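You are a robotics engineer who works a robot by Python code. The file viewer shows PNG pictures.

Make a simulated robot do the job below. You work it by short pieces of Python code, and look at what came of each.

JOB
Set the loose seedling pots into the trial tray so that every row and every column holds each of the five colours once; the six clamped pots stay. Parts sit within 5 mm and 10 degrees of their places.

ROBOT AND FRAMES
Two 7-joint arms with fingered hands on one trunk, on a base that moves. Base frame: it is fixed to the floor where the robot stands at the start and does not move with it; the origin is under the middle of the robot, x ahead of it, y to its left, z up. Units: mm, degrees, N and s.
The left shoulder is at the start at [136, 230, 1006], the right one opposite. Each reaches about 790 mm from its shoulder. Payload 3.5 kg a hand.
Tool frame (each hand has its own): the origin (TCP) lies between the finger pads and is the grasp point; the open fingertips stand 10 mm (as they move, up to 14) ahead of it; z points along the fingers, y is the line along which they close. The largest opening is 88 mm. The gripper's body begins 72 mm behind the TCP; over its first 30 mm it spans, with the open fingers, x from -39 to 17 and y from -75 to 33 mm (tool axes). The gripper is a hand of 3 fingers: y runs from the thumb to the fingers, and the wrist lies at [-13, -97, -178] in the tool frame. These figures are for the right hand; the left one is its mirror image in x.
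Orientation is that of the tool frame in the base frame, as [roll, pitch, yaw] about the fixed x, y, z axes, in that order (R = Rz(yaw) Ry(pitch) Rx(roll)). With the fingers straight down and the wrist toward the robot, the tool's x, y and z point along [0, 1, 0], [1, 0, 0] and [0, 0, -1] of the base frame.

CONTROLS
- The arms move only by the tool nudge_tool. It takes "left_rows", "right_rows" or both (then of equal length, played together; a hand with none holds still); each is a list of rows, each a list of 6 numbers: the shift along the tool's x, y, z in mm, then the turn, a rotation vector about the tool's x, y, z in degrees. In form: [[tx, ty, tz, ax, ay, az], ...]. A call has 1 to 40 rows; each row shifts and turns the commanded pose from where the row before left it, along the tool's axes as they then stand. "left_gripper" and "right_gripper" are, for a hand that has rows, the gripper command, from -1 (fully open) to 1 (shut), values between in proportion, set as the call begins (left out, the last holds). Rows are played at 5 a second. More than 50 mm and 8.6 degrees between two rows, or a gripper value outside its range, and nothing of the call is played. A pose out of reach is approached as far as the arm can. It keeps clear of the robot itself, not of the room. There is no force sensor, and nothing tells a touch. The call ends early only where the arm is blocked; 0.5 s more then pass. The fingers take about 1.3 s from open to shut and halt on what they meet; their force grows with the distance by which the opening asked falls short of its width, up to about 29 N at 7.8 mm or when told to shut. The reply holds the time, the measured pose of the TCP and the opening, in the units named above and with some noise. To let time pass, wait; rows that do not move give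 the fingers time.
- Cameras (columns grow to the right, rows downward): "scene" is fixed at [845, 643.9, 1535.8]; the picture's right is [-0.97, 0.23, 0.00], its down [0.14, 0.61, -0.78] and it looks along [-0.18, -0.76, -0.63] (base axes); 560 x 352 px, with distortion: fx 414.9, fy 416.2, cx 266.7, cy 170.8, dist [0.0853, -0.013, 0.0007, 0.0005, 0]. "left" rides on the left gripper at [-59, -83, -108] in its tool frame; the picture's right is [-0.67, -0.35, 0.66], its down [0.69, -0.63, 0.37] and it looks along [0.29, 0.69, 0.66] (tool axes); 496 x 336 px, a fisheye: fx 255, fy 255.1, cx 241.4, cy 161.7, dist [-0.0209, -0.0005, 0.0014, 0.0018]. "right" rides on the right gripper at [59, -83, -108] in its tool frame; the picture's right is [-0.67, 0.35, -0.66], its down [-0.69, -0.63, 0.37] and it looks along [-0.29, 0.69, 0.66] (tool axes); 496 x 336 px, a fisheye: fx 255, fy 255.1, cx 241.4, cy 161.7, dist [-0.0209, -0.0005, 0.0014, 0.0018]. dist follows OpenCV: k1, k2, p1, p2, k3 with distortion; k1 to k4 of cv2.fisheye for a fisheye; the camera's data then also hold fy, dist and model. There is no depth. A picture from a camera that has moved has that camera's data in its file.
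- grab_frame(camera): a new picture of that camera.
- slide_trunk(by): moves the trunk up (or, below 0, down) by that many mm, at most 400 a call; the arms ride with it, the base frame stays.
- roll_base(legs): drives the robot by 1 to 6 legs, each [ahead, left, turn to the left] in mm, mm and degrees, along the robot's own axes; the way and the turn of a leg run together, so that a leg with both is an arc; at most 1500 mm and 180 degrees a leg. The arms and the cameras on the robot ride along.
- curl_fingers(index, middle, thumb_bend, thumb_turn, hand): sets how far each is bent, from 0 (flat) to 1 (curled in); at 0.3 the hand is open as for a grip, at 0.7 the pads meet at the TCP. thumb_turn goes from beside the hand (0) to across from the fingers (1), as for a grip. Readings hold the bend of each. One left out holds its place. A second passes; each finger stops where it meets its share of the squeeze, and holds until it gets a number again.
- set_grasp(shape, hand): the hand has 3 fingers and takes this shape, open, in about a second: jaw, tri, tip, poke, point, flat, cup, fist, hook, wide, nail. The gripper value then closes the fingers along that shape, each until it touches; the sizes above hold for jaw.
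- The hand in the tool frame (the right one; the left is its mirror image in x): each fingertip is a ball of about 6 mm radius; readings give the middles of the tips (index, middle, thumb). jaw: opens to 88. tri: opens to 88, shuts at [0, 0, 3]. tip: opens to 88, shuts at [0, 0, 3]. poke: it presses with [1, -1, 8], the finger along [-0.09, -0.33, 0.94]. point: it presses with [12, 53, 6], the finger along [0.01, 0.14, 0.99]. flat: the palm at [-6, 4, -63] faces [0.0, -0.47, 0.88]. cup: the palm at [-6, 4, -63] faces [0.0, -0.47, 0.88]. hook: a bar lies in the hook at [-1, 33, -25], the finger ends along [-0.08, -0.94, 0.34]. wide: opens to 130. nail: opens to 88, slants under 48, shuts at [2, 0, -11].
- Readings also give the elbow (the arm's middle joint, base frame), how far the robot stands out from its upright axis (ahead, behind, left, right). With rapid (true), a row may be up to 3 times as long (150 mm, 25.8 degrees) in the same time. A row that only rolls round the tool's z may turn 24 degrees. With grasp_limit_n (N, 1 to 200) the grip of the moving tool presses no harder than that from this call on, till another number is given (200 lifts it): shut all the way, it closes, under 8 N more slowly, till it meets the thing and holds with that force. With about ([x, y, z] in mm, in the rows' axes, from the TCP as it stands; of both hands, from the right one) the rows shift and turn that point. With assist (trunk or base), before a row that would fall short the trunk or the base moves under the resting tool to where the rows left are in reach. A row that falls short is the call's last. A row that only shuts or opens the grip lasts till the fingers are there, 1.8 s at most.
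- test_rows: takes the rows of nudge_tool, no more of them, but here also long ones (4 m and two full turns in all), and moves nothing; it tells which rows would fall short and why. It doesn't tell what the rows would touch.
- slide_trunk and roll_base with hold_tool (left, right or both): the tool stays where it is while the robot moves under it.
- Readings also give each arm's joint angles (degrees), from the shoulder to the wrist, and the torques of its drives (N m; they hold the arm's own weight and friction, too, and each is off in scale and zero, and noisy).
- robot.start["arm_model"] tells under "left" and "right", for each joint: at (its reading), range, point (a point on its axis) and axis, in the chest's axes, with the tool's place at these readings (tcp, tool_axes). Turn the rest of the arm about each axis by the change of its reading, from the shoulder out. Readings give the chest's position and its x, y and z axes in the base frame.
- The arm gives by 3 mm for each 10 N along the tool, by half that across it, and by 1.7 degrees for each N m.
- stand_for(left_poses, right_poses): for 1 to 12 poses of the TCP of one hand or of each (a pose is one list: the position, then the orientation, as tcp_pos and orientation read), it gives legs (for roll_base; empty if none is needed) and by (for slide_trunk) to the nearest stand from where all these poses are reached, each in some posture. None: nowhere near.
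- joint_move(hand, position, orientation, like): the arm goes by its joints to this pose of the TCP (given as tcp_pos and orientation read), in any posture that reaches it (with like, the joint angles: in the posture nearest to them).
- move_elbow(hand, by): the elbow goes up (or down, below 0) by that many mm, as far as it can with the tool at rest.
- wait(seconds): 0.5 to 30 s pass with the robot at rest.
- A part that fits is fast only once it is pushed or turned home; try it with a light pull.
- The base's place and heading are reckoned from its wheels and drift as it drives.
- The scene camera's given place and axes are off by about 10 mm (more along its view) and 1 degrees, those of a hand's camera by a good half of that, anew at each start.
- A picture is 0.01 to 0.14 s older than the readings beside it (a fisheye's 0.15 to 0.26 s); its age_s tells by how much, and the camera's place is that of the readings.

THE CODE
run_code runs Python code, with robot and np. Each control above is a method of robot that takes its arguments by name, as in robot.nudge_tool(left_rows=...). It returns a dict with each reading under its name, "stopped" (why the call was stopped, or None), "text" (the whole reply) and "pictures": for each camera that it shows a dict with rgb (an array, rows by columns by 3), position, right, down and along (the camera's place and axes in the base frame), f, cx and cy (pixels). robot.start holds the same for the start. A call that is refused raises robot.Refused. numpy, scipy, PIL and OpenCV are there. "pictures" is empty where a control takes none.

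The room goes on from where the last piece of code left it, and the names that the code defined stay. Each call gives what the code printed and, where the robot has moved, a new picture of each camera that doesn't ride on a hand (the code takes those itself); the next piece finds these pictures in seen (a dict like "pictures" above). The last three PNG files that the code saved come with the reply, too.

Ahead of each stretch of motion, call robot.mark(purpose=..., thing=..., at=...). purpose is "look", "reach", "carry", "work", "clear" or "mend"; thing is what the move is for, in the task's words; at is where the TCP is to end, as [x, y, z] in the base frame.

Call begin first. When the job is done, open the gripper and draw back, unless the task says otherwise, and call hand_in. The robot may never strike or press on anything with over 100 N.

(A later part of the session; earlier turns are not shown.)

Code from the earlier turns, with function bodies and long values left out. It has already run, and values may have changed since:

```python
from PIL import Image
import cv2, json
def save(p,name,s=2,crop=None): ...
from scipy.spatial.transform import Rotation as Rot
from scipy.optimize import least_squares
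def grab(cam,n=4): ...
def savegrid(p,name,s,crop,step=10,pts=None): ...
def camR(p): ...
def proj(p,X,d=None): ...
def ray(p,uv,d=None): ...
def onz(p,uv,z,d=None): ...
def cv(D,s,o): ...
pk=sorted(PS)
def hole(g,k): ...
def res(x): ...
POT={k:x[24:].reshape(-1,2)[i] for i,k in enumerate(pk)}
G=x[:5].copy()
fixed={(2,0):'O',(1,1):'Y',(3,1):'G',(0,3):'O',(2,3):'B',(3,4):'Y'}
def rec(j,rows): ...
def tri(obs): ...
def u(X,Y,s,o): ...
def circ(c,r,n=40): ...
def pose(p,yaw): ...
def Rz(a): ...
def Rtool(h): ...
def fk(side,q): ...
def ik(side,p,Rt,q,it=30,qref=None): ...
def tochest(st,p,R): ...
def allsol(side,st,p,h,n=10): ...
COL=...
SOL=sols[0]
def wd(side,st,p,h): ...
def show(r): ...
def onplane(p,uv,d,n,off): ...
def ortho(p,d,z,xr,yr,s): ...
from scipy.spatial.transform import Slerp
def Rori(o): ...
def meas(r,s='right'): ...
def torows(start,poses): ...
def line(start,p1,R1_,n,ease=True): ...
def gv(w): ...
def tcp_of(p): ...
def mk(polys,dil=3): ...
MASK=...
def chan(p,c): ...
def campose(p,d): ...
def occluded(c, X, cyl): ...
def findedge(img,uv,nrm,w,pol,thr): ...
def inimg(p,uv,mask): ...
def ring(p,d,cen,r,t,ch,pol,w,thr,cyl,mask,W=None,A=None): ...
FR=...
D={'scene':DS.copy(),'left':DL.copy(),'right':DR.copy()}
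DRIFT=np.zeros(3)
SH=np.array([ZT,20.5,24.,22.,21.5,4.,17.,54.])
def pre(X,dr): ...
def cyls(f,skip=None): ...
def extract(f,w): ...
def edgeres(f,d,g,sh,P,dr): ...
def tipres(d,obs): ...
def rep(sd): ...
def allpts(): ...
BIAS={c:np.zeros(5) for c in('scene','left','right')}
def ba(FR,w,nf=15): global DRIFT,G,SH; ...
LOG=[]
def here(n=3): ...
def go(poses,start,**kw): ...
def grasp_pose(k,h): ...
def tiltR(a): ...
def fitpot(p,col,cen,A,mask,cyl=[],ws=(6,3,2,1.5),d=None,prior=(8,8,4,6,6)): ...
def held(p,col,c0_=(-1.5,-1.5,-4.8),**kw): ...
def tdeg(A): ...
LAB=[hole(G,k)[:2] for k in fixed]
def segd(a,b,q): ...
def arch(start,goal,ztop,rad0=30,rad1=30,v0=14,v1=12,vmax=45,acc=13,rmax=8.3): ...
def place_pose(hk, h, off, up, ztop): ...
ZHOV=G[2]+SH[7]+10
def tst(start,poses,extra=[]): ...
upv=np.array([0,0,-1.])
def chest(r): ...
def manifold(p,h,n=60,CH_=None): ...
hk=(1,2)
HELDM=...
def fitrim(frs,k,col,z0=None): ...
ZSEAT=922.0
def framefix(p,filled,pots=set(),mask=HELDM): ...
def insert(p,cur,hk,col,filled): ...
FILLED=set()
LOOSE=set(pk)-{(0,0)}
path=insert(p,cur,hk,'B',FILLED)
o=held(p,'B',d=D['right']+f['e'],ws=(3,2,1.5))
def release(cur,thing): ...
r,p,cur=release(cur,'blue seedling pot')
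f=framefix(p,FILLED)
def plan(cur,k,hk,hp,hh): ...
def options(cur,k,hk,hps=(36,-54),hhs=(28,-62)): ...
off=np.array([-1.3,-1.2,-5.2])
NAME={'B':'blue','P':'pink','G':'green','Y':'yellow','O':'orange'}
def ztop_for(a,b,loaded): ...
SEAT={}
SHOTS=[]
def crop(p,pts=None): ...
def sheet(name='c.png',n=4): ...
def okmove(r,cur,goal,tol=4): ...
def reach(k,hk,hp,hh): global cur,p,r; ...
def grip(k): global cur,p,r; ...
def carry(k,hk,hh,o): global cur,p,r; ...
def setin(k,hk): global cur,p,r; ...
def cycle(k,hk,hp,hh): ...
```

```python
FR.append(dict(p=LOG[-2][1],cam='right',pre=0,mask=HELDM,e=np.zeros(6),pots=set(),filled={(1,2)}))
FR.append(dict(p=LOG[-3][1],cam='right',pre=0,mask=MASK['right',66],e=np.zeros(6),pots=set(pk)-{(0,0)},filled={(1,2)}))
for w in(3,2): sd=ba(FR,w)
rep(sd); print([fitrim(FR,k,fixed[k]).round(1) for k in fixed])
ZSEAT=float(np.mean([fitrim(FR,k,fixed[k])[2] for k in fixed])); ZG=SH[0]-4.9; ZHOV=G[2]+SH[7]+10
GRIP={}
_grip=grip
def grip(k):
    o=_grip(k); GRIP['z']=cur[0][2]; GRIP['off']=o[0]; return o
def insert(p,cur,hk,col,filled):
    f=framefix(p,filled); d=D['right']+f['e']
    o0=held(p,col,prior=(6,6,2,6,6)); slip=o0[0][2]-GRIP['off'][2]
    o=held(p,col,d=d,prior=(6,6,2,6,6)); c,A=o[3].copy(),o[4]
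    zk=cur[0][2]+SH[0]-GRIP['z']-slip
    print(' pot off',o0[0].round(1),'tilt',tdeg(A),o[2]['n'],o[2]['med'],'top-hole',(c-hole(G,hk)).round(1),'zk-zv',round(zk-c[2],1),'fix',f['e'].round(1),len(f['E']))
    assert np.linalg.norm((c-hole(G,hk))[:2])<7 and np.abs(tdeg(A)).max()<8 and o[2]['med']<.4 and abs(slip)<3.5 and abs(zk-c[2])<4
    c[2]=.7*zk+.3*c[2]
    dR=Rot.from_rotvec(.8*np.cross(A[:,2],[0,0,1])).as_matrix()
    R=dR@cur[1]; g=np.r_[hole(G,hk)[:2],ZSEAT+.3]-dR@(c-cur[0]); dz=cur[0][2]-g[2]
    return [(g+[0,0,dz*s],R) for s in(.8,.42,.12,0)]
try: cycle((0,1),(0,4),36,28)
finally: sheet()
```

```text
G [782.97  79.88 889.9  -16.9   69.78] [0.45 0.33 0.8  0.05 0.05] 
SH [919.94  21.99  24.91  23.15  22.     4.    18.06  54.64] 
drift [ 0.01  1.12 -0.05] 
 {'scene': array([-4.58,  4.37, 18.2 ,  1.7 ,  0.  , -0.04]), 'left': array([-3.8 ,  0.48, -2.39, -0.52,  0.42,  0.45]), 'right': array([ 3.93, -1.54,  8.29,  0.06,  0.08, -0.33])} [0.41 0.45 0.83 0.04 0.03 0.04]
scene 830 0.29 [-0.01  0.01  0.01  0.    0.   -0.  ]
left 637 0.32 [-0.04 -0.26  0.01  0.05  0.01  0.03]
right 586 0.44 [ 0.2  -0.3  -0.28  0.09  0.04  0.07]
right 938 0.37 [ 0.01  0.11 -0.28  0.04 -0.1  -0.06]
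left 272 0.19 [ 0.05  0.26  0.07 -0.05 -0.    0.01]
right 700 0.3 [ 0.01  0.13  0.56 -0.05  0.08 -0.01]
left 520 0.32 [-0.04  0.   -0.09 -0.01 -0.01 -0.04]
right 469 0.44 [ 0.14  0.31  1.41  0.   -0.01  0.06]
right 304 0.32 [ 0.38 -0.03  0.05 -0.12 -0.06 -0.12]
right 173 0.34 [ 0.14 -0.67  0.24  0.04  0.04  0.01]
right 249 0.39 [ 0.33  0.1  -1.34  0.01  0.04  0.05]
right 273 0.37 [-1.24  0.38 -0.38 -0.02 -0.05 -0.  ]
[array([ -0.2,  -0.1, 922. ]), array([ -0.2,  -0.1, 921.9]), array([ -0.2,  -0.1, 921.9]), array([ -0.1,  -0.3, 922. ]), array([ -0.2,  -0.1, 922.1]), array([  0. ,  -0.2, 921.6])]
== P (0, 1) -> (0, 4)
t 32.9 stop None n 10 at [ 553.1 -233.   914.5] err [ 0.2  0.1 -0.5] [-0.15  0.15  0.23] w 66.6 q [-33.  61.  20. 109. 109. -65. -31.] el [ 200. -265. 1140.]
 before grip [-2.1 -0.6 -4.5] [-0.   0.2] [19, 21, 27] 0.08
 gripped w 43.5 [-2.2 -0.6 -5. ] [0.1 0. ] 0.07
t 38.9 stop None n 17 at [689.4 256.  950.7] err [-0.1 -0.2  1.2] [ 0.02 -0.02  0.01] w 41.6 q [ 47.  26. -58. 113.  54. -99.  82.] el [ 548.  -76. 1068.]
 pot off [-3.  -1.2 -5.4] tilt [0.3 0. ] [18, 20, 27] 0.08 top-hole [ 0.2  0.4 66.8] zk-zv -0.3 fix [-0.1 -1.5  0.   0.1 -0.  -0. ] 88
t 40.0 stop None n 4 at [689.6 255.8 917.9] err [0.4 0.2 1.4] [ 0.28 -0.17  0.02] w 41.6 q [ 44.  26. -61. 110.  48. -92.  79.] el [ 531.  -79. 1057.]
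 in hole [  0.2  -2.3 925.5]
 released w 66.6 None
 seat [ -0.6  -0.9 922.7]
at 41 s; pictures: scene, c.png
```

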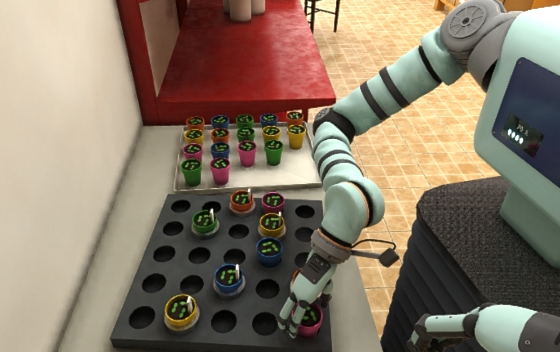

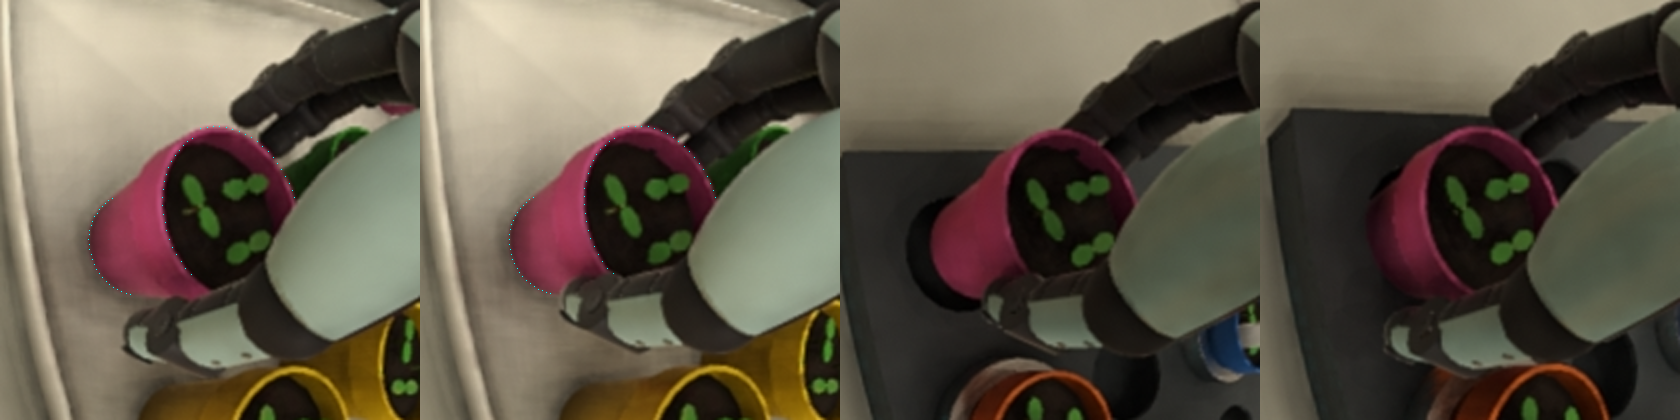

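```python
ZSEAT=921.4   # aim: the arm stops about 1 mm high on the way down
try:
    cycle((1,1),(0,2),36,28)
    cycle((0,2),(0,0),36,28)
finally: sheet()
```

```text
== G (1, 1) -> (0, 2)
t 45.7 stop None n 16 at [ 620.7 -244.7  914. ] err [-1.6 -1.5 -1.1] [-0.01 -0.03 -0.31] w 66.7 q [ -4.  98. -33.  99. 148. -28. -64.] el [ 324. -300. 1280.]
 before grip [-1.1  3.6 -5.9] [0.  0.1] [20, 24, 28] 0.09
 gripped w 44.7 [-2.  -1.3 -4.3] [-0.   0.1] 0.08
t 52.0 stop None n 14 at [649.3 123.7 951. ] err [-0.3  0.8  0.8] [-0.15  0.12 -0.03] w 41.7 q [ 30.  48. -47. 133.  56. -92.  72.] el [ 463. -198. 1078.]
 pot off [-2.3 -1.2 -5.1] tilt [ 0.9 -0.8] [18, 21, 28] 0.1 top-hole [-0.9  1.7 66.2] zk-zv 1.5 fix [-0.9 -0.5 -0.6  0.1  0.   0.1] 116
t 53.0 stop None n 4 at [650.2 122.2 917.4] err [-0.1  0.3  1.9] [-0.04 -0.14  0.05] w 41.7 q [ 27.  47. -50. 129.  48. -87.  69.] el [ 447. -193. 1067.]
 in hole [  0.1  -1.4 923. ]
 released w 64.6 None
 seat [  0.6  -1.7 921.7]
== Y (0, 2) -> (0, 0)
t 58.6 stop None n 15 at [ 544.4 -303.5  914.5] err [ 1.1 -1.  -0.5] [0.16 0.15 0.23] w 64.8 q [-24. 108. -32.  95.  -0.  36.  52.] el [ 323. -296. 1323.]
 before grip [-0.1 -0.1 -6. ] [-0.1  0.1] [20, 22, 28] 0.09
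 gripped w 44.9 [-1.  -1.2 -5.5] [-0.   0.1] 0.08
t 62.7 stop None n 11 at [609.  -10.1 947.6] err [-0.4  1.6 -1.4] [0.1  0.15 0.23] w 42.8 q [ 13.  81. -39. 139.  53. -57.  58.] el [ 364. -292. 1195.]
 pot off [-1.4 -0.4 -6.3] tilt [0.1 0.6] [19, 20, 26] 0.09 top-hole [ 0.9  2.8 64.4] zk-zv -0.5 fix [-0.1 -1.4  0.2 -0.   0.1  0.1] 172
t 63.8 stop None n 4 at [610.5 -12.7 916.1] err [2.3 0.1 0.7] [-0.05  0.1  -0.03] w 42.8 q [ 10.  77. -40. 135.  47. -53.  55.] el [ 358. -290. 1173.]
 in hole [ -1.2  -1.3 927.4]
Traceback (most recent call last):
  File "code30", line 5, in <module>
    cycle((0,2),(0,0),36,28)
    ~~~~~^^^^^^^^^^^^^^^^^^^
  File "code28", line 53, in cycle
    reach(k,hk,hp,hh); o=grip(k); carry(k,hk,hh,o); setin(k,hk)
                                                    ~~~~~^^^^^^
  File "code28", line 47, in setin
    assert np.linalg.norm(s[:2])<5 and s[2]<926.5
           ^^^^^^^^^^^^^^^^^^^^^^^^^^^^^^^^^^^^^^
AssertionError
at 64 s; pictures: scene, c.png
```

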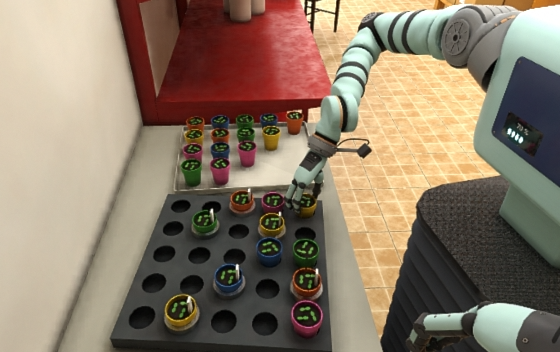

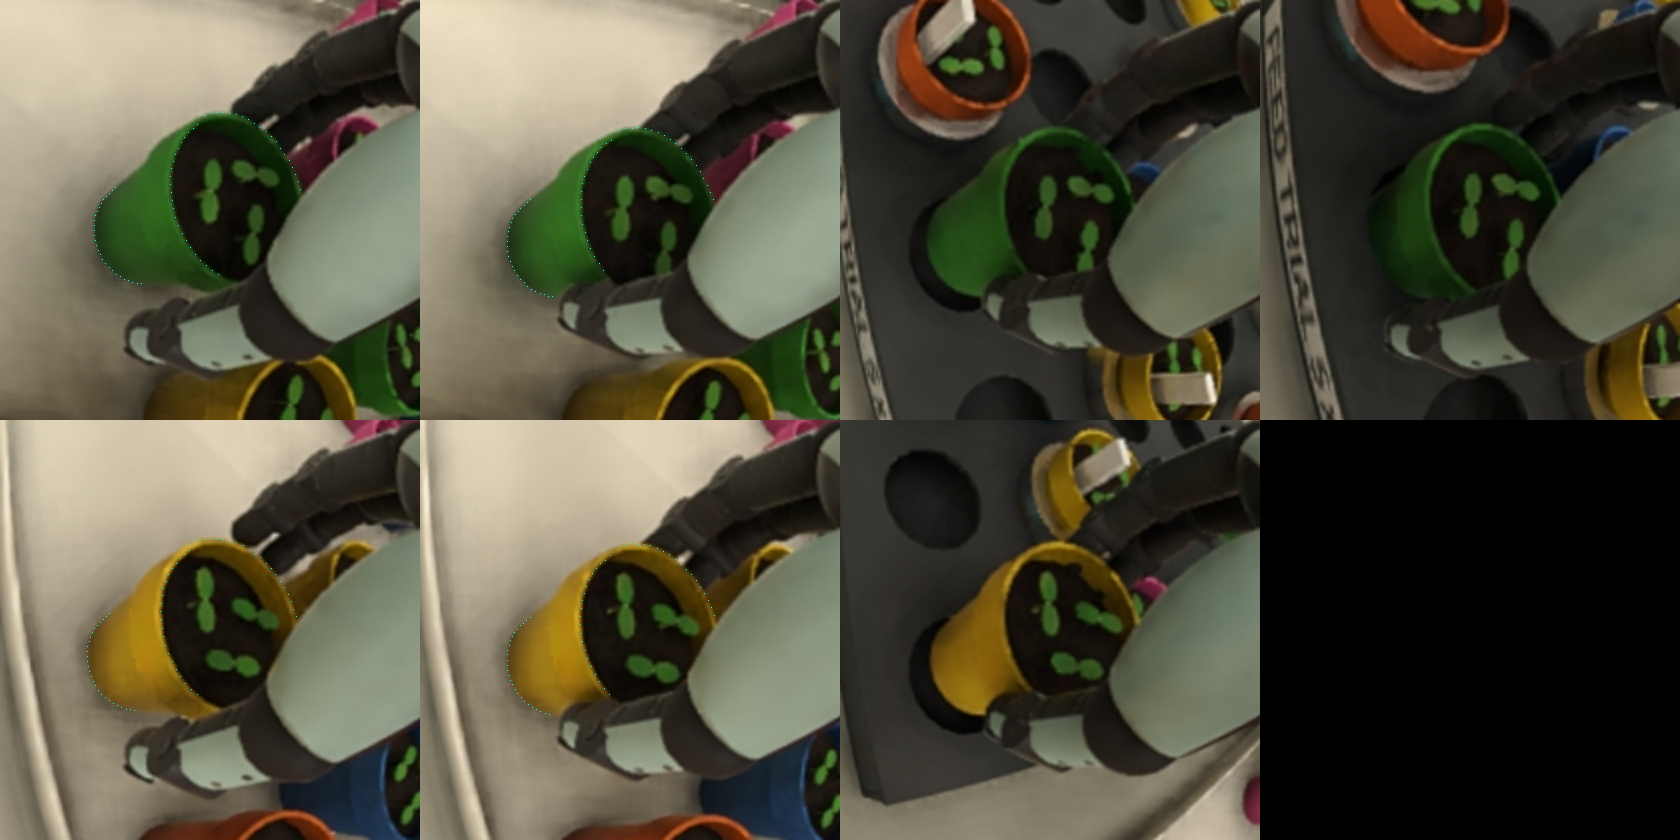

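```python
pa,pb=LOG[-2][1],LOG[-1][1]
oa=held(pa,'Y'); 
a=cv2.resize(pa['rgb'][150:290,140:300],None,fx=4,fy=4,interpolation=cv2.INTER_CUBIC); b=cv2.resize(pb['rgb'][150:290,140:300],None,fx=4,fy=4,interpolation=cv2.INTER_CUBIC)
for im in(a,b):
    for q in oa[2]['pts']: cv2.circle(im,(int((q[0]-140+.5)*4),int((q[1]-150+.5)*4)),1,(0,255,255),-1)
Image.fromarray(np.hstack([a,b])).save('c.png')
e=np.zeros(3)
for rr_,pp,gl in LOG:
    t,R=tcp_of(pp); e=e+t-gl[0]; print(t.round(1),'cum',e.round(1),'reading-cam',(meas(rr_)[0]-t).round(1))
```

```text
[ 564.  -163.6  914.9] cum [ 1.2  0.1 -0.1] reading-cam [ 0.7 -0.9  0.8]
[714.8 101.3 948.9] cum [-0.7 -0.6 -0.3] reading-cam [ 0.4 -0.5  0.1]
[716.6 101.2 917.3] cum [-0.4 -0.7  0.2] reading-cam [0.9 0.1 0.7]
[ 632.6 -174.3  915. ] cum [ 0.8 -1.1  0.2] reading-cam [-0.7 -0.1 -0.8]
[674.  -31.5 948.3] cum [ 1.  -0.5  0. ] reading-cam [-1.6 -0.2 -0. ]
[675.6 -31.5 916. ] cum [ 0.  -0.7  1.6] reading-cam [ 1.1 -0.5 -0.4]
[ 553.1 -233.   914.5] cum [ 0.2 -0.7  1.1] reading-cam [-0.4  0.1 -0.4]
[689.4 256.  950.7] cum [ 0.2 -0.8  2.3] reading-cam [ 0.3 -0.6  0.2]
[689.6 255.8 917.9] cum [ 0.6 -0.6  3.8] reading-cam [-0.8 -1.6 -1. ]
[ 620.7 -244.7  914. ] cum [-0.9 -2.1  2.7] reading-cam [-0.3  1.3  0.8]
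[649.3 123.7 951. ] cum [-1.2 -1.3  3.5] reading-cam [-0.9 -1.2 -0.4]
[650.2 122.2 917.4] cum [-1.4 -1.   5.4] reading-cam [-0.2 -0.8 -0.7]
[ 544.4 -303.5  914.5] cum [-0.2 -2.   4.9] reading-cam [0.4 0.6 0.7]
[609.  -10.1 947.6] cum [-0.6 -0.4  3.5] reading-cam [-0.4  1.1 -0.1]
[610.5 -12.7 916.1] cum [ 1.7 -0.3  4.2] reading-cam [-2.   0.  -0.3]
at 64 s; pictures: c.png
```

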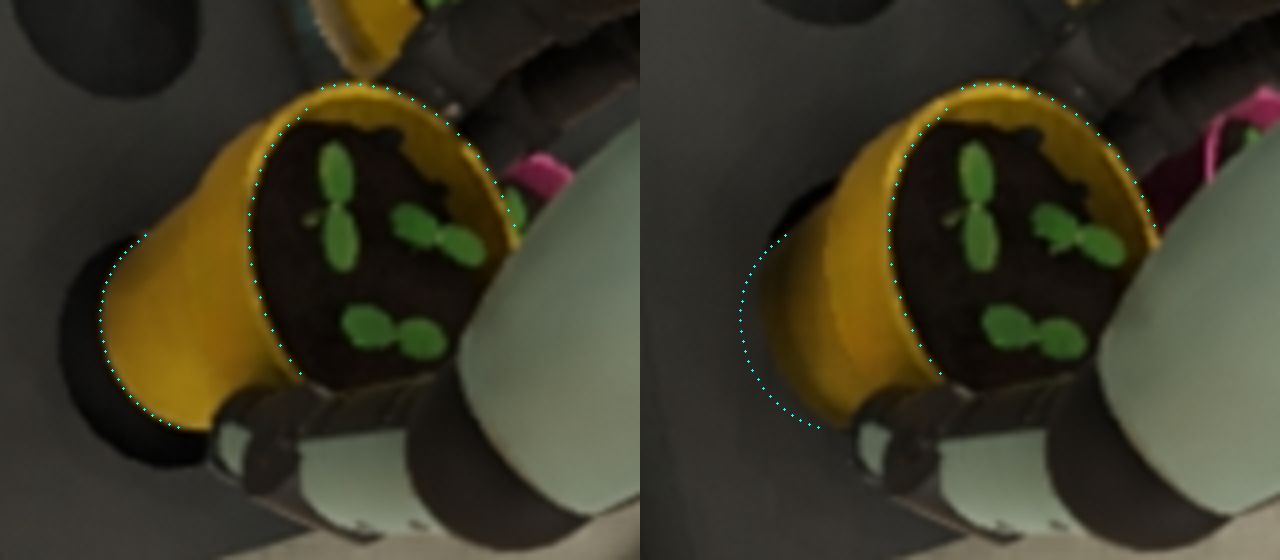

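```python
def here(n=3,r_=None):
    p=grab('right',n); t,R=tcp_of(p)
    if r_ is not None:
        t2,R2_=meas(r_); t=(t+t2)/2; R=Slerp([0,1],Rot.from_matrix([R,R2_]))(.5).as_matrix()
    return p,(t,R)
def go(poses,start,**kw):
    rows=torows(start,poses); r=robot.nudge_tool(right_rows=rows,**kw)
    p,cur=here(3,r)
    err=cur[0]-poses[-1][0]; er=np.degrees(Rot.from_matrix(cur[1]@poses[-1][1].T).as_rotvec())
    print('t',r['clock'],'stop',r['stopped'],'n',len(rows),'at',cur[0].round(1),'err',err.round(1),er.round(1),'w',r['right_width'],'q',np.round(r['right_joint angles']),'el',np.round(r['right_elbow']))
    LOG.append((r,p,poses[-1])); return r,p,cur
def release(cur,thing):
    robot.mark(purpose='clear',thing=thing,at=[float(cur[0][0]),float(cur[0][1]),980.])
    r=robot.nudge_tool(right_rows=[[0,0,0,0,0,0]],right_gripper=gv(66))
    p,cur=here(3,r); print(' released w',r['right_width'],r['stopped']); return r,p,cur
def rimshift(pa,pb,col):
    o=held(pa,col,prior=(6,6,2,6,6)); d=D['right']; c=campose(pa,d)[0]; v=o[4].T@(c-o[3]); t=np.arctan2(v[1],v[0])+np.radians(np.linspace(-60,40,16))
    t1,m1,n1=ring(pa,d,o[3],SH[3],t,'V',1,3,2.5,[],MASK['right',46],None,o[4])
    m2,ok=findedge(chan(pb,'V'),m1,n1,6,1,2.5)
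    return float(np.median(np.abs(((m2-m1)*n1).sum(1))[ok])) if ok.sum()>5 else 9.
def letgo(k,hk):
    global r,p,cur
    col=COL[k]
    r,p,cur=release(cur,NAME[col]+' seedling pot'); FILLED.add(hk)
    f=framefix(p,FILLED); s=fitrim([dict(f,mask=MASK['right',46])],hk,col); SEAT[hk]=s; print(' seat',s.round(1)); SHOTS.append(crop(p))
    assert np.linalg.norm(s[:2])<5 and abs(s[2]-922)<5
def setin(k,hk):
    global r,p,cur
    col=COL[k]; path=insert(p,cur,hk,col,FILLED); pa=p
    r,p,cur=go(path,cur); okmove(r,cur,path[-1],3)
    s=rimshift(pa,p,col); print(' rim shift px',round(s,1)); assert s<3
    letgo(k,hk)
try:
    letgo((0,2),(0,0))
    options(cur,(1,3),(0,1),hps=(-54,),hhs=(28,)); options(cur,(1,2),(2,2)); options(cur,(0,3),(1,4),hps=(-54,),hhs=(28,))
finally: sheet()
```

```text
released w 66.2 None
 seat [  0.9  -0.9 922.3]
(1, 3) (0, 1) -54 28 14 15 ok
(1, 2) (2, 2) 36 28 11 15 ok
(1, 2) (2, 2) 36 -62 11 17 ok
(1, 2) (2, 2) -54 28 14 15 ok
(1, 2) (2, 2) -54 -62 14 15 ok
(0, 3) (1, 4) -54 28 14 20 ok
at 65 s; pictures: scene, c.png
```

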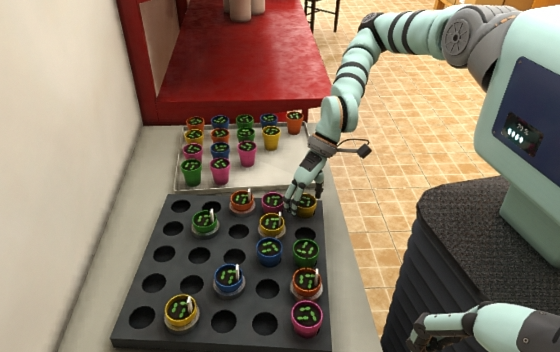

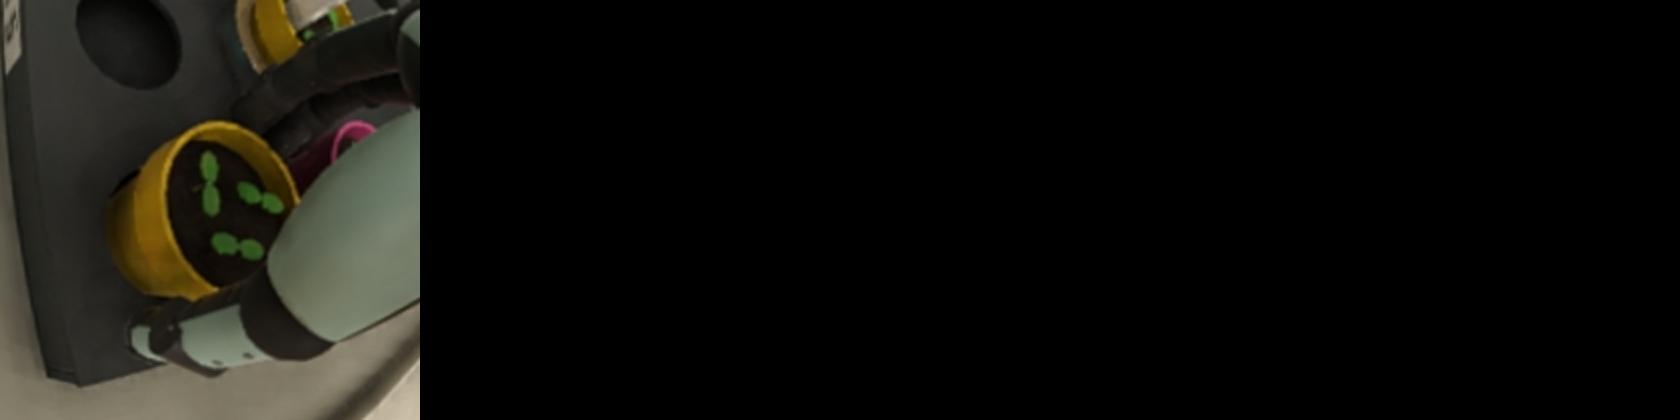

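```python
try:
    cycle((1,3),(0,1),-54,28)
finally: sheet()
```

```text
== B (1, 3) -> (0, 1)
t 68.4 stop None n 14 at [ 602.4 -382.3  915.2] err [-1.9 -0.8  0.2] [-0.1 -0.1 -0.2] w 66.3 q [-11.  99. -29. 101.  51. -47. 112.] el [ 322. -300. 1286.]
 before grip [ 1.   1.7 -3.6] [-0.1  0.1] [21, 23, 29] 0.14
 gripped w 43.8 [ 0.1 -0.5 -5.2] [ 0.  -0.1] 0.11
t 75.3 stop None n 15 at [627.6  54.2 951.5] err [-2.   0.4  2.2] [ 0.  -0.2  0.2] w 42.9 q [   2.   28.  -12.  137.   63. -107.   40.] el [ 335. -137.  986.]
 pot off [-0.5 -0.5 -5.2] tilt [0.3 0.8] [20, 21, 27] 0.08 top-hole [-1.1  0.3 67.4] zk-zv -0.4 fix [ 0.4 -0.6 -0.1  0.   0.1  0.1] 104
t 76.5 stop None n 4 at [629.5  54.8 916.1] err [ 0.8  0.8 -0.1] [-0.3  0.1 -0.1] w 42.8 q [ -2.  26. -14. 133.  56. -97.  32.] el [ 316. -126.  982.]
 rim shift px 0.5
 released w 66.9 None
 seat [ -0.5  -1.4 922.6]
at 78 s; pictures: scene, c.png
```

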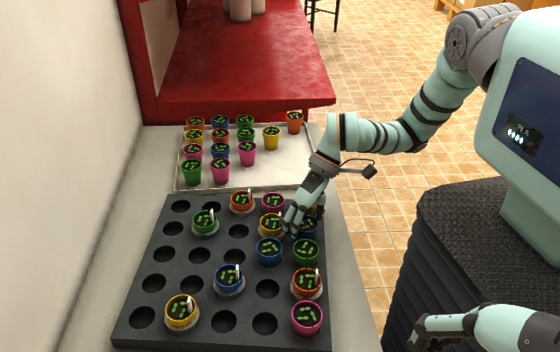

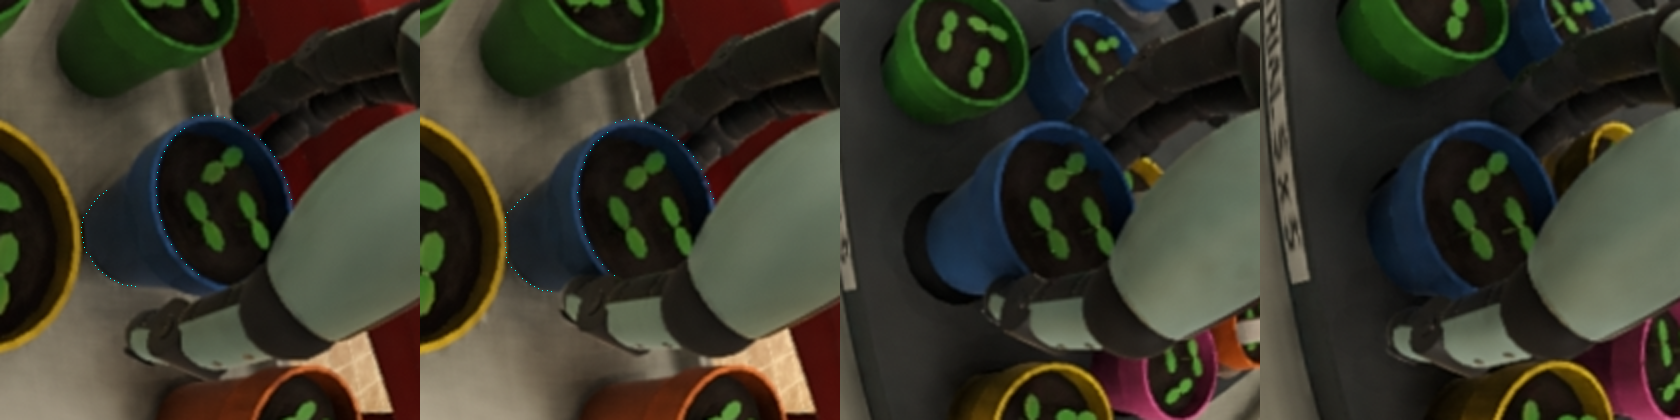

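```python
try:
    cycle((0,3),(1,4),-54,28)
    cycle((1,2),(2,2),36,28)
finally: sheet()
```

```text
== O (0, 3) -> (1, 4)
t 81.8 stop None n 15 at [ 529.3 -378.5  911.6] err [ 0.7 -0.4 -3.5] [ 0.6  0.1 -0.1] w 67.4 q [-31.  50.  28. 110.  53. -78.  71.] el [ 187. -234. 1097.]
 before grip [-0.4 -0.1 -7.3] [0.  0.1] [19, 22, 27] 0.07
 gripped w 43.4 [-1.2 -2.6 -8. ] [-0. -0.] 0.08
t 88.6 stop None n 20 at [759.5 236.1 942.9] err [ 1.   0.1 -3.6] [-0.5  0.  -0. ] w 41.2 q [ 46.  23. -49. 100.  54. -91.  64.] el [ 544.  -68. 1066.]
 pot off [-1.4 -1.8 -8.1] tilt [0.2 1.3] [18, 21, 26] 0.09 top-hole [ 0.9  0.4 61.7] zk-zv 0.2 fix [-0.6  0.7 -1.  -0.   0.   0. ] 63
t 89.6 stop None n 4 at [757.5 237.1 913.9] err [-1.1  1.2  1. ] [ 0.1 -0.1 -0. ] w 41.2 q [ 43.  23. -50.  98.  49. -84.  62.] el [ 532.  -67. 1052.]
 rim shift px 0.0
 released w 67.3 None
 seat [ -0.4  -0.2 921.4]
== Y (1, 2) -> (2, 2)
t 95.4 stop None n 18 at [ 612.7 -313.5  914. ] err [ 0.3 -1.3 -1. ] [ 0.   0.3 -0.3] w 68.2 q [-14.  66.  12.  83. 121. -72. -41.] el [ 277. -278. 1141.]
 before grip [ 0.5  1.5 -6.4] [0.2 0.2] [20, 23, 28] 0.06
 gripped w 46.4 [-0.4 -0.9 -6.1] [0.1 0.1] 0.06
t 101.0 stop None n 15 at [780.3  81.9 949. ] err [-3.3  1.2  0.5] [0.1 0.  0.5] w 41.9 q [ 39.  46. -41. 105.  66. -76.  46.] el [ 502. -181. 1098.]
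 pot off [-0.6 -2.  -6.4] tilt [ 0.4 -0.7] [19, 21, 28] 0.09 top-hole [-3.7  1.2 65.3] zk-zv -0.2 fix [ 0.1 -0.8  0.3 -0.   0.1  0. ] 94
t 102.1 stop None n 4 at [784.6  80.5 916.4] err [ 0.6 -0.2  0.8] [-0.2 -0.  -0. ] w 41.9 q [ 37.  44. -42. 101.  61. -72.  43.] el [ 492. -174. 1086.]
 rim shift px 0.0
 released w 67.7 None
 seat [  0.2  -1.1 922.1]
at 103 s; pictures: scene, c.png
```

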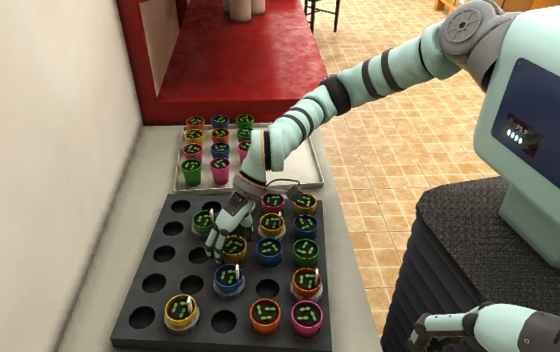

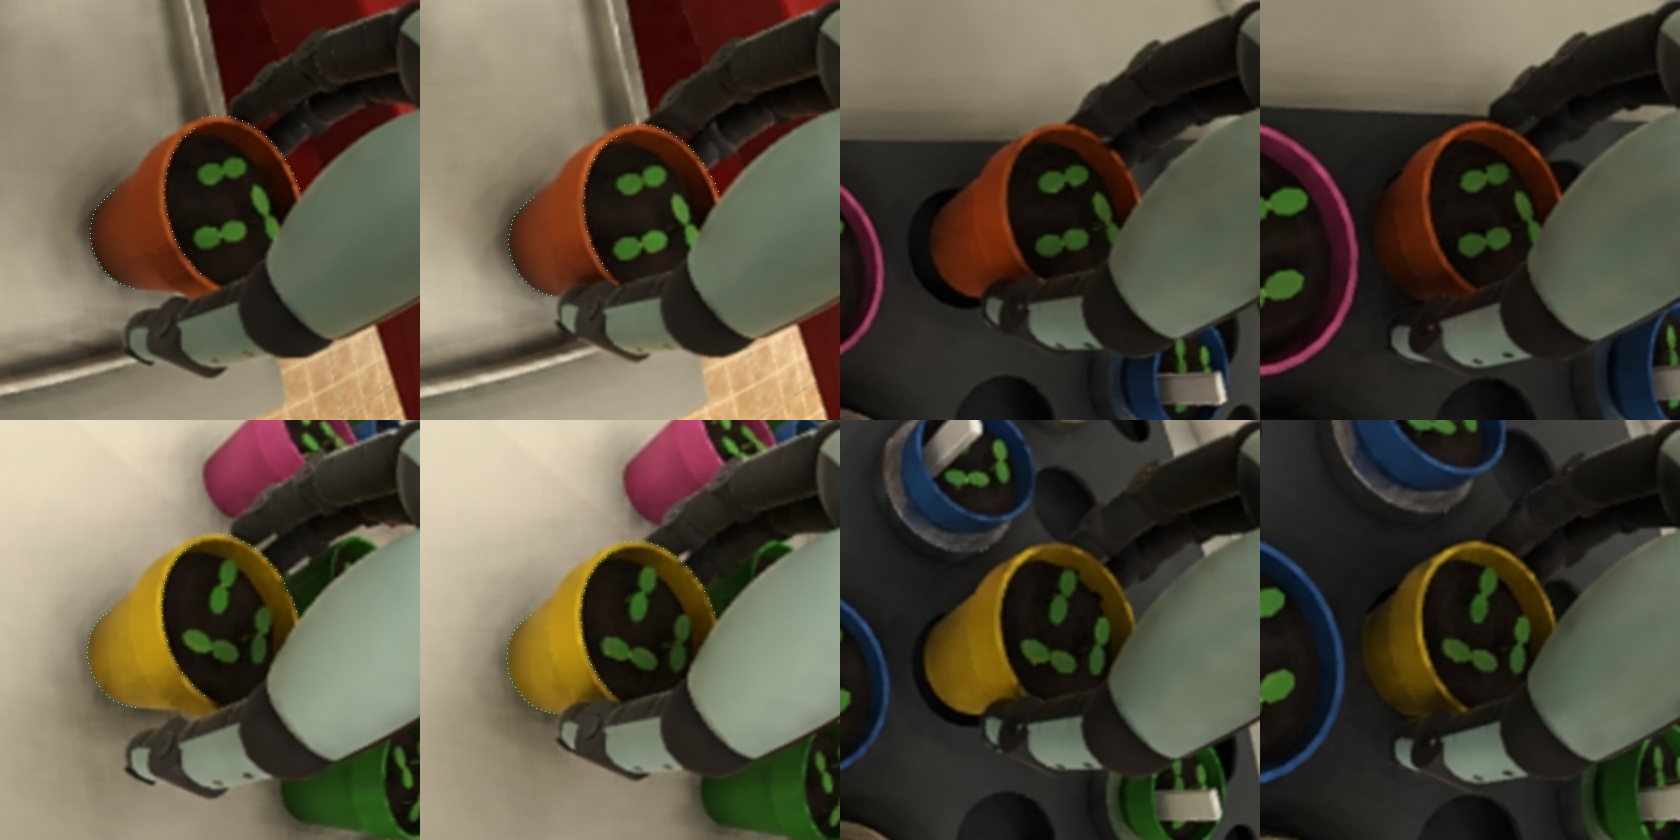

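```python
okmove.__defaults__=(6,)
try:
    cycle((2,1),(2,1),36,28)
    cycle((2,2),(1,3),36,28)
    cycle((2,3),(2,4),-54,28)
finally: sheet()
```

```text
== P (2, 1) -> (2, 1)
t 106.3 stop None n 13 at [ 690.4 -253.4  913.3] err [-1.2 -0.4 -1.7] [ 0.1 -0.3 -0.3] w 68.0 q [  2.  71.  -9.  84. 116. -61. -33.] el [ 338. -287. 1152.]
 before grip [-1.5 -1.  -6.8] [-0.1  0.1] [19, 22, 27] 0.08
 gripped w 42.1 [-1.6 -1.2 -7.7] [ 0.6 -0.2] 0.05
t 111.8 stop None n 12 at [764.1  15.9 946. ] err [ 1.1  0.8 -0.8] [-0.1 -0.1  0.1] w 42.0 q [ 33.  57. -38. 109.  70. -69.  40.] el [ 465. -228. 1120.]
 pot off [-2.1 -2.2 -7.8] tilt [0.  0.5] [18, 20, 26] 0.1 top-hole [-0.4  1.3 64.8] zk-zv -0.9 fix [-0.6 -0.5 -2.2  0.1  0.   0.1] 139
t 112.9 stop None n 4 at [762.8  14.4 915.2] err [-1.7 -0.2  1.5] [ 0.2  0.  -0. ] w 41.6 q [ 30.  55. -39. 106.  66. -64.  36.] el [ 456. -220. 1104.]
 rim shift px 0.6
 released w 67.0 None
 seat [ -1.5  -0.7 922.1]
== G (2, 2) -> (1, 3)
t 117.9 stop None n 13 at [ 682.3 -322.   914. ] err [ 0.9  0.1 -1.1] [-0.   0.  -0.1] w 67.1 q [  5.  72.  -8.  69. 127. -68. -46.] el [ 351. -286. 1159.]
 before grip [-1.1  0.9 -6. ] [-0.1  0.1] [19, 22, 27] 0.07
 gripped w 46.2 [-1.4 -2.  -6. ] [-0.   0.1] 0.08
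t 123.8 stop None n 16 at [736.  167.9 948.6] err [-1.6 -1.2  0. ] [-0.   0.2  0.1] w 41.5 q [ 45.  40. -53. 112.  59. -85.  67.] el [ 531. -148. 1095.]
 pot off [-2.2 -2.3 -6.2] tilt [ 0.9 -0.9] [16, 20, 28] 0.07 top-hole [-1.6 -1.5 65. ] zk-zv 0.2 fix [-0.7 -0.2 -0.1  0.  -0.   0. ] 40
t 125.0 stop None n 4 at [736.7 169.9 916.7] err [-0.9  0.6  1.5] [-0.  -0.1 -0. ] w 41.5 q [ 42.  38. -55. 109.  52. -81.  65.] el [ 520. -138. 1080.]
 rim shift px 0.1
 released w 67.5 None
 seat [ -0.5  -0.3 921.8]
== G (2, 3) -> (2, 4)
t 131.1 stop None n 18 at [ 673.5 -391.8  914.6] err [-0.2 -0.3 -0.4] [ 0.2 -0.1 -0. ] w 67.8 q [  5.  84. -26.  88.  60. -59.  94.] el [ 342. -297. 1217.]
 before grip [ 0.3  0.  -7.8] [-0.1  0.1] [20, 22, 17] 0.11
 gripped w 44.6 [-1.2 -2.6 -6. ] [-0.1  0.2] 0.11
t 137.5 stop None n 19 at [826.2 214.5 944.6] err [ 0.9 -1.3 -3.9] [-0.1  0.3 -0.1] w 41.7 q [ 55.  27. -53.  86.  60. -77.  55.] el [ 572.  -73. 1110.]
 pot off [-1.7 -1.8 -6.1] tilt [0.1 1.4] [17, 20, 26] 0.09 top-hole [ 1.5 -0.2 62.1] zk-zv -2.7 fix [ 0.4 -1.5 -1.4  0.   0.1 -0. ] 41
t 138.8 stop None n 4 at [824.3 214.9 917.5] err [-0.5  0.1  1.2] [-0.2 -0.1 -0.1] w 41.7 q [ 52.  26. -54.  84.  56. -71.  53.] el [ 567.  -73. 1096.]
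 rim shift px 0.0
 released w 67.0 None
 seat [ -0.   -1.  921.7]
at 140 s; pictures: scene, c.png
```

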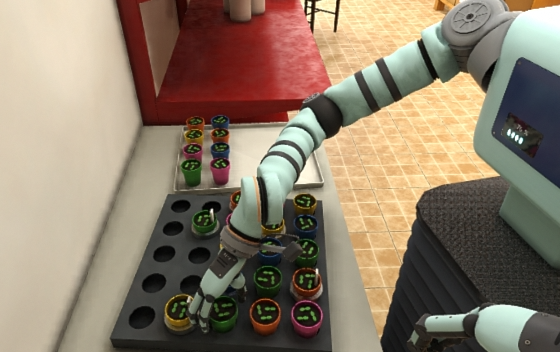

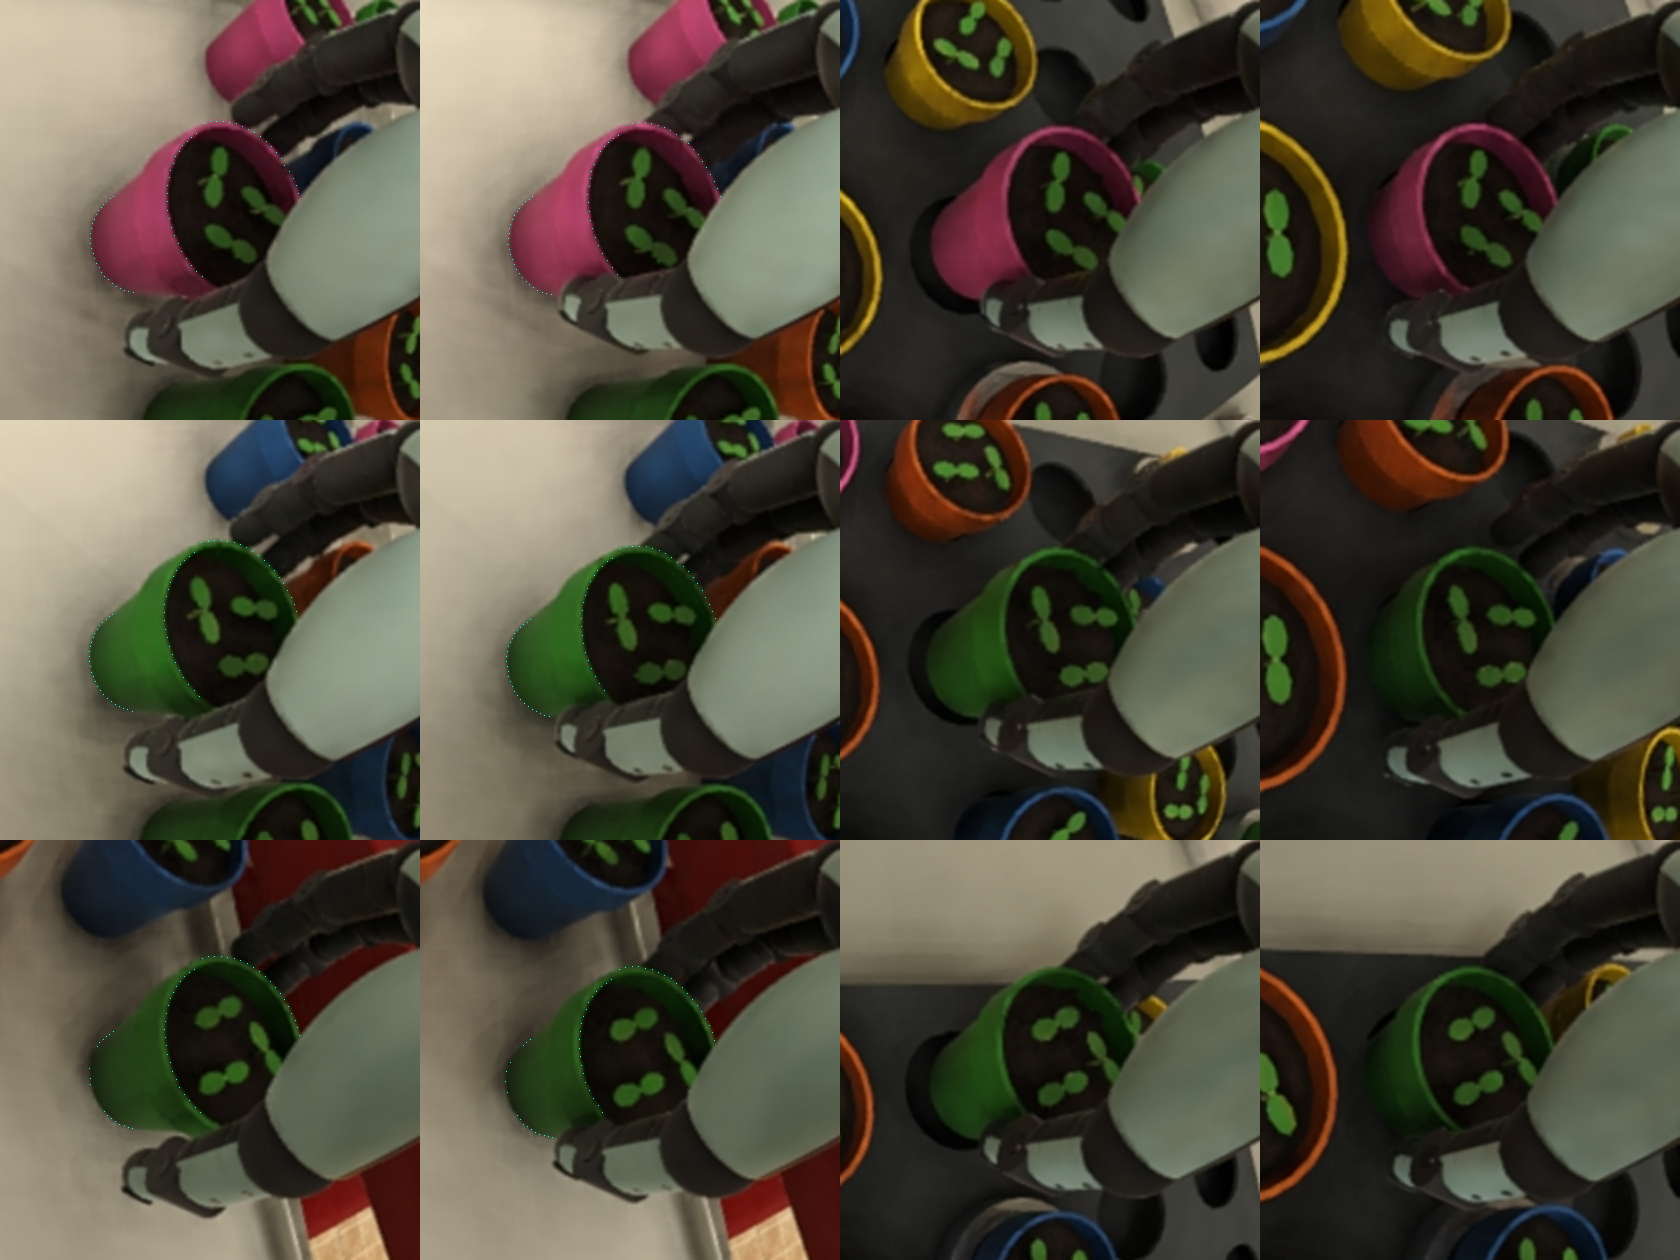

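```python
print(r['trunk travel left (down, up)'],r['chest position'],r['chest axes'],r['left_tcp_pos'])
REST=[((3,0),(3,3)),((3,1),(3,0)),((3,2),(3,2)),((4,0),(4,0)),((4,1),(4,2)),((4,2),(4,3)),((4,3),(4,1)),((3,3),(4,4))]
for k,hk in REST: options(cur,k,hk,hhs=(28,) if hk[1]>1 else (28,-62))
```

```text
[-330.0, 124.0] [270.6, 240.2, 1254.7] [[0.999, 0.0016, -0.0445], [-0.0016, 1.0, -0.0011], [0.0445, 0.0012, 0.999]] [653.4, 521.0, 1201.7]
(3, 0) (3, 3) 36 28 14 13 ok
(3, 0) (3, 3) -54 28 15 15 ok
(3, 1) (3, 0) 36 28 16 9 ok
(3, 1) (3, 0) 36 -62 16 16 ok
(3, 1) (3, 0) -54 28 16 14 ok
(3, 1) (3, 0) -54 -62 16 9 ok
(3, 2) (3, 2) 36 28 17 14 ok
(3, 2) (3, 2) -54 28 17 15 ok
(4, 0) (4, 0) 36 28 14 7 ok
(4, 0) (4, 0) 36 -62 14 15 ok
(4, 0) (4, 0) -54 28 15 14 ok
(4, 0) (4, 0) -54 -62 15 7 ok
(4, 1) (4, 2) 36 28 16 12 ok
(4, 1) (4, 2) -54 28 16 14 ok
(4, 2) (4, 3) 36 28 17 15  row 15, 16, 17, 18, 19 (row 15: the arm is stretched; short by 22.0 mm and 0.0 degrees; another posture of the arm reaches the last pose; with assist the robot l
(4, 2) (4, 3) -54 28 17 15 ok
(4, 3) (4, 1) 36 28 19 13  row 15, 16, 17, 18, 19, 20, 21, 22, 23 (row 15: the arm is stretched; short by 5.0 mm and 0.0 degrees; another posture of the arm reaches the last pose; with ass
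(4, 3) (4, 1) 36 -62 19 16  row 15, 16, 17, 18, 19, 20, 21, 22 (row 15: the arm is stretched; short by 5.0 mm and 0.0 degrees; another posture of the arm reaches the last pose; with assist 
(4, 3) (4, 1) -54 28 19 14 ok
(4, 3) (4, 1) -54 -62 19 13 ok
(3, 3) (4, 4) 36 28 19 18  row 17, 18, 19, 20, 21 (row 17: the arm is stretched; short by 12.0 mm and 0.0 degrees; another posture of the arm reaches the last pose; with assist the robot l
(3, 3) (4, 4) -54 28 19 18 ok
at 140 s; pictures: scene
```

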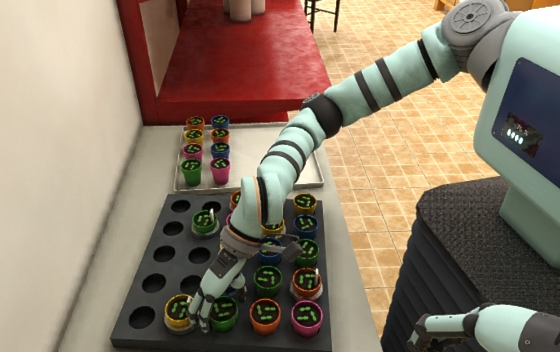

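```python
try:
    cycle((3,0),(3,3),36,28)
    cycle((3,2),(3,2),36,28)
    cycle((4,1),(4,2),36,28)
finally: sheet()
```

```text
== P (3, 0) -> (3, 3)
t 143.8 stop None n 14 at [ 773.5 -193.5  914.3] err [ 2.9  0.1 -0.7] [ 0.1 -0.1  0.2] w 67.3 q [ 24.  66. -27.  78. 109. -59. -24.] el [ 416. -264. 1148.]
 before grip [-0.7 -1.3 -6.6] [0.  0.2] [20, 21, 28] 0.05
 gripped w 43.4 [-0.6 -1.6 -6.1] [-0.1  0.1] 0.05
t 149.0 stop None n 13 at [869.1 127.4 949.5] err [-2.1 -0.3  1. ] [0.1 0.  0.1] w 42.3 q [ 55.  36. -50.  80.  68. -68.  39.] el [ 568. -117. 1128.]
 pot off [-0.2 -1.  -6.8] tilt [ 1.4 -1.1] [19, 21, 29] 0.07 top-hole [-1.9  1.8 66.1] zk-zv -0.2 fix [-0.6 -1.2  0.5  0.1 -0.   0.1] 41
t 150.4 stop None n 4 at [872.4 125.8 915.3] err [ 1.3  0.3 -0.1] [ 0.1 -0.1 -0. ] w 42.3 q [ 53.  34. -51.  77.  63. -62.  37.] el [ 564. -109. 1114.]
 rim shift px 0.1
 released w 65.8 None
 seat [  0.5  -1.5 921.8]
== O (3, 2) -> (3, 2)
t 156.1 stop None n 16 at [ 750.7 -331.3  914.5] err [-0.3  1.  -0.5] [-0.1  0.1 -0.2] w 65.9 q [ 27.  66. -20.  48. 128. -75. -49.] el [ 429. -260. 1153.]
 before grip [-2.8  1.3 -5.6] [-0.1  0.1] [19, 21, 27] 0.05
 gripped w 43.0 [-3.7  0.2 -5.5] [ 0.2 -0.2] 0.07
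t 161.6 stop None n 14 at [846.3  62.8 949.1] err [-1.5 -0.   0.1] [ 0.  -0.1 -0. ] w 42.5 q [ 50.  47. -49.  89.  72. -65.  37.] el [ 539. -176. 1139.]
 pot off [-4.1 -0.2 -5.9] tilt [ 0.8 -0.9] [18, 20, 27] 0.07 top-hole [-1.9  0.4 65.6] zk-zv -0.5 fix [ 0.5 -0.5 -0.9  0.   0.   0. ] 40
t 162.7 stop None n 4 at [847.8  61.6 917.1] err [-0.4 -0.7  1.5] [ 0.1  0.1 -0. ] w 42.5 q [ 47.  45. -50.  85.  67. -60.  34.] el [ 535. -164. 1119.]
 rim shift px 0.1
 released w 65.3 None
 seat [  0.   -1.3 921.5]
== P (4, 1) -> (4, 2)
t 167.8 stop None n 13 at [ 831.1 -271.6  915.2] err [1.7 1.3 0.2] [-0.  -0.1  0.1] w 65.3 q [ 44.  56. -27.  35. 120. -74. -48.] el [ 507. -213. 1156.]
 before grip [-2.  -0.4 -6.2] [ 0.5 -0. ] [19, 21, 28] 0.12
 gripped w 44.3 [-2.1 -2.1 -5.2] [ 0.4 -0.1] 0.12
t 172.7 stop None n 12 at [916.7  41.6 946.9] err [-0.6 -0.5 -2.4] [-0.2  0.2 -0.1] w 43.1 q [ 58.  40. -49.  64.  80. -60.  17.] el [ 572. -127. 1149.]
 pot off [-2.5 -0.7 -6. ] tilt [0.3 0.4] [18, 20, 26] 0.08 top-hole [ 0.5  0.1 63. ] zk-zv -1.4 fix [-0.4 -0.9 -0.5  0.1 -0.   0. ] 67
t 173.8 stop None n 4 at [916.7  42.3 917.7] err [0.5 0.8 1. ] [ 0.1 -0.3  0.2] w 43.1 q [ 56.  37. -49.  60.  78. -55.  13.] el [ 569. -122. 1136.]
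 rim shift px 0.1
 released w 66.4 None
 seat [  1.1   0.8 921. ]
at 175 s; pictures: scene, c.png
```

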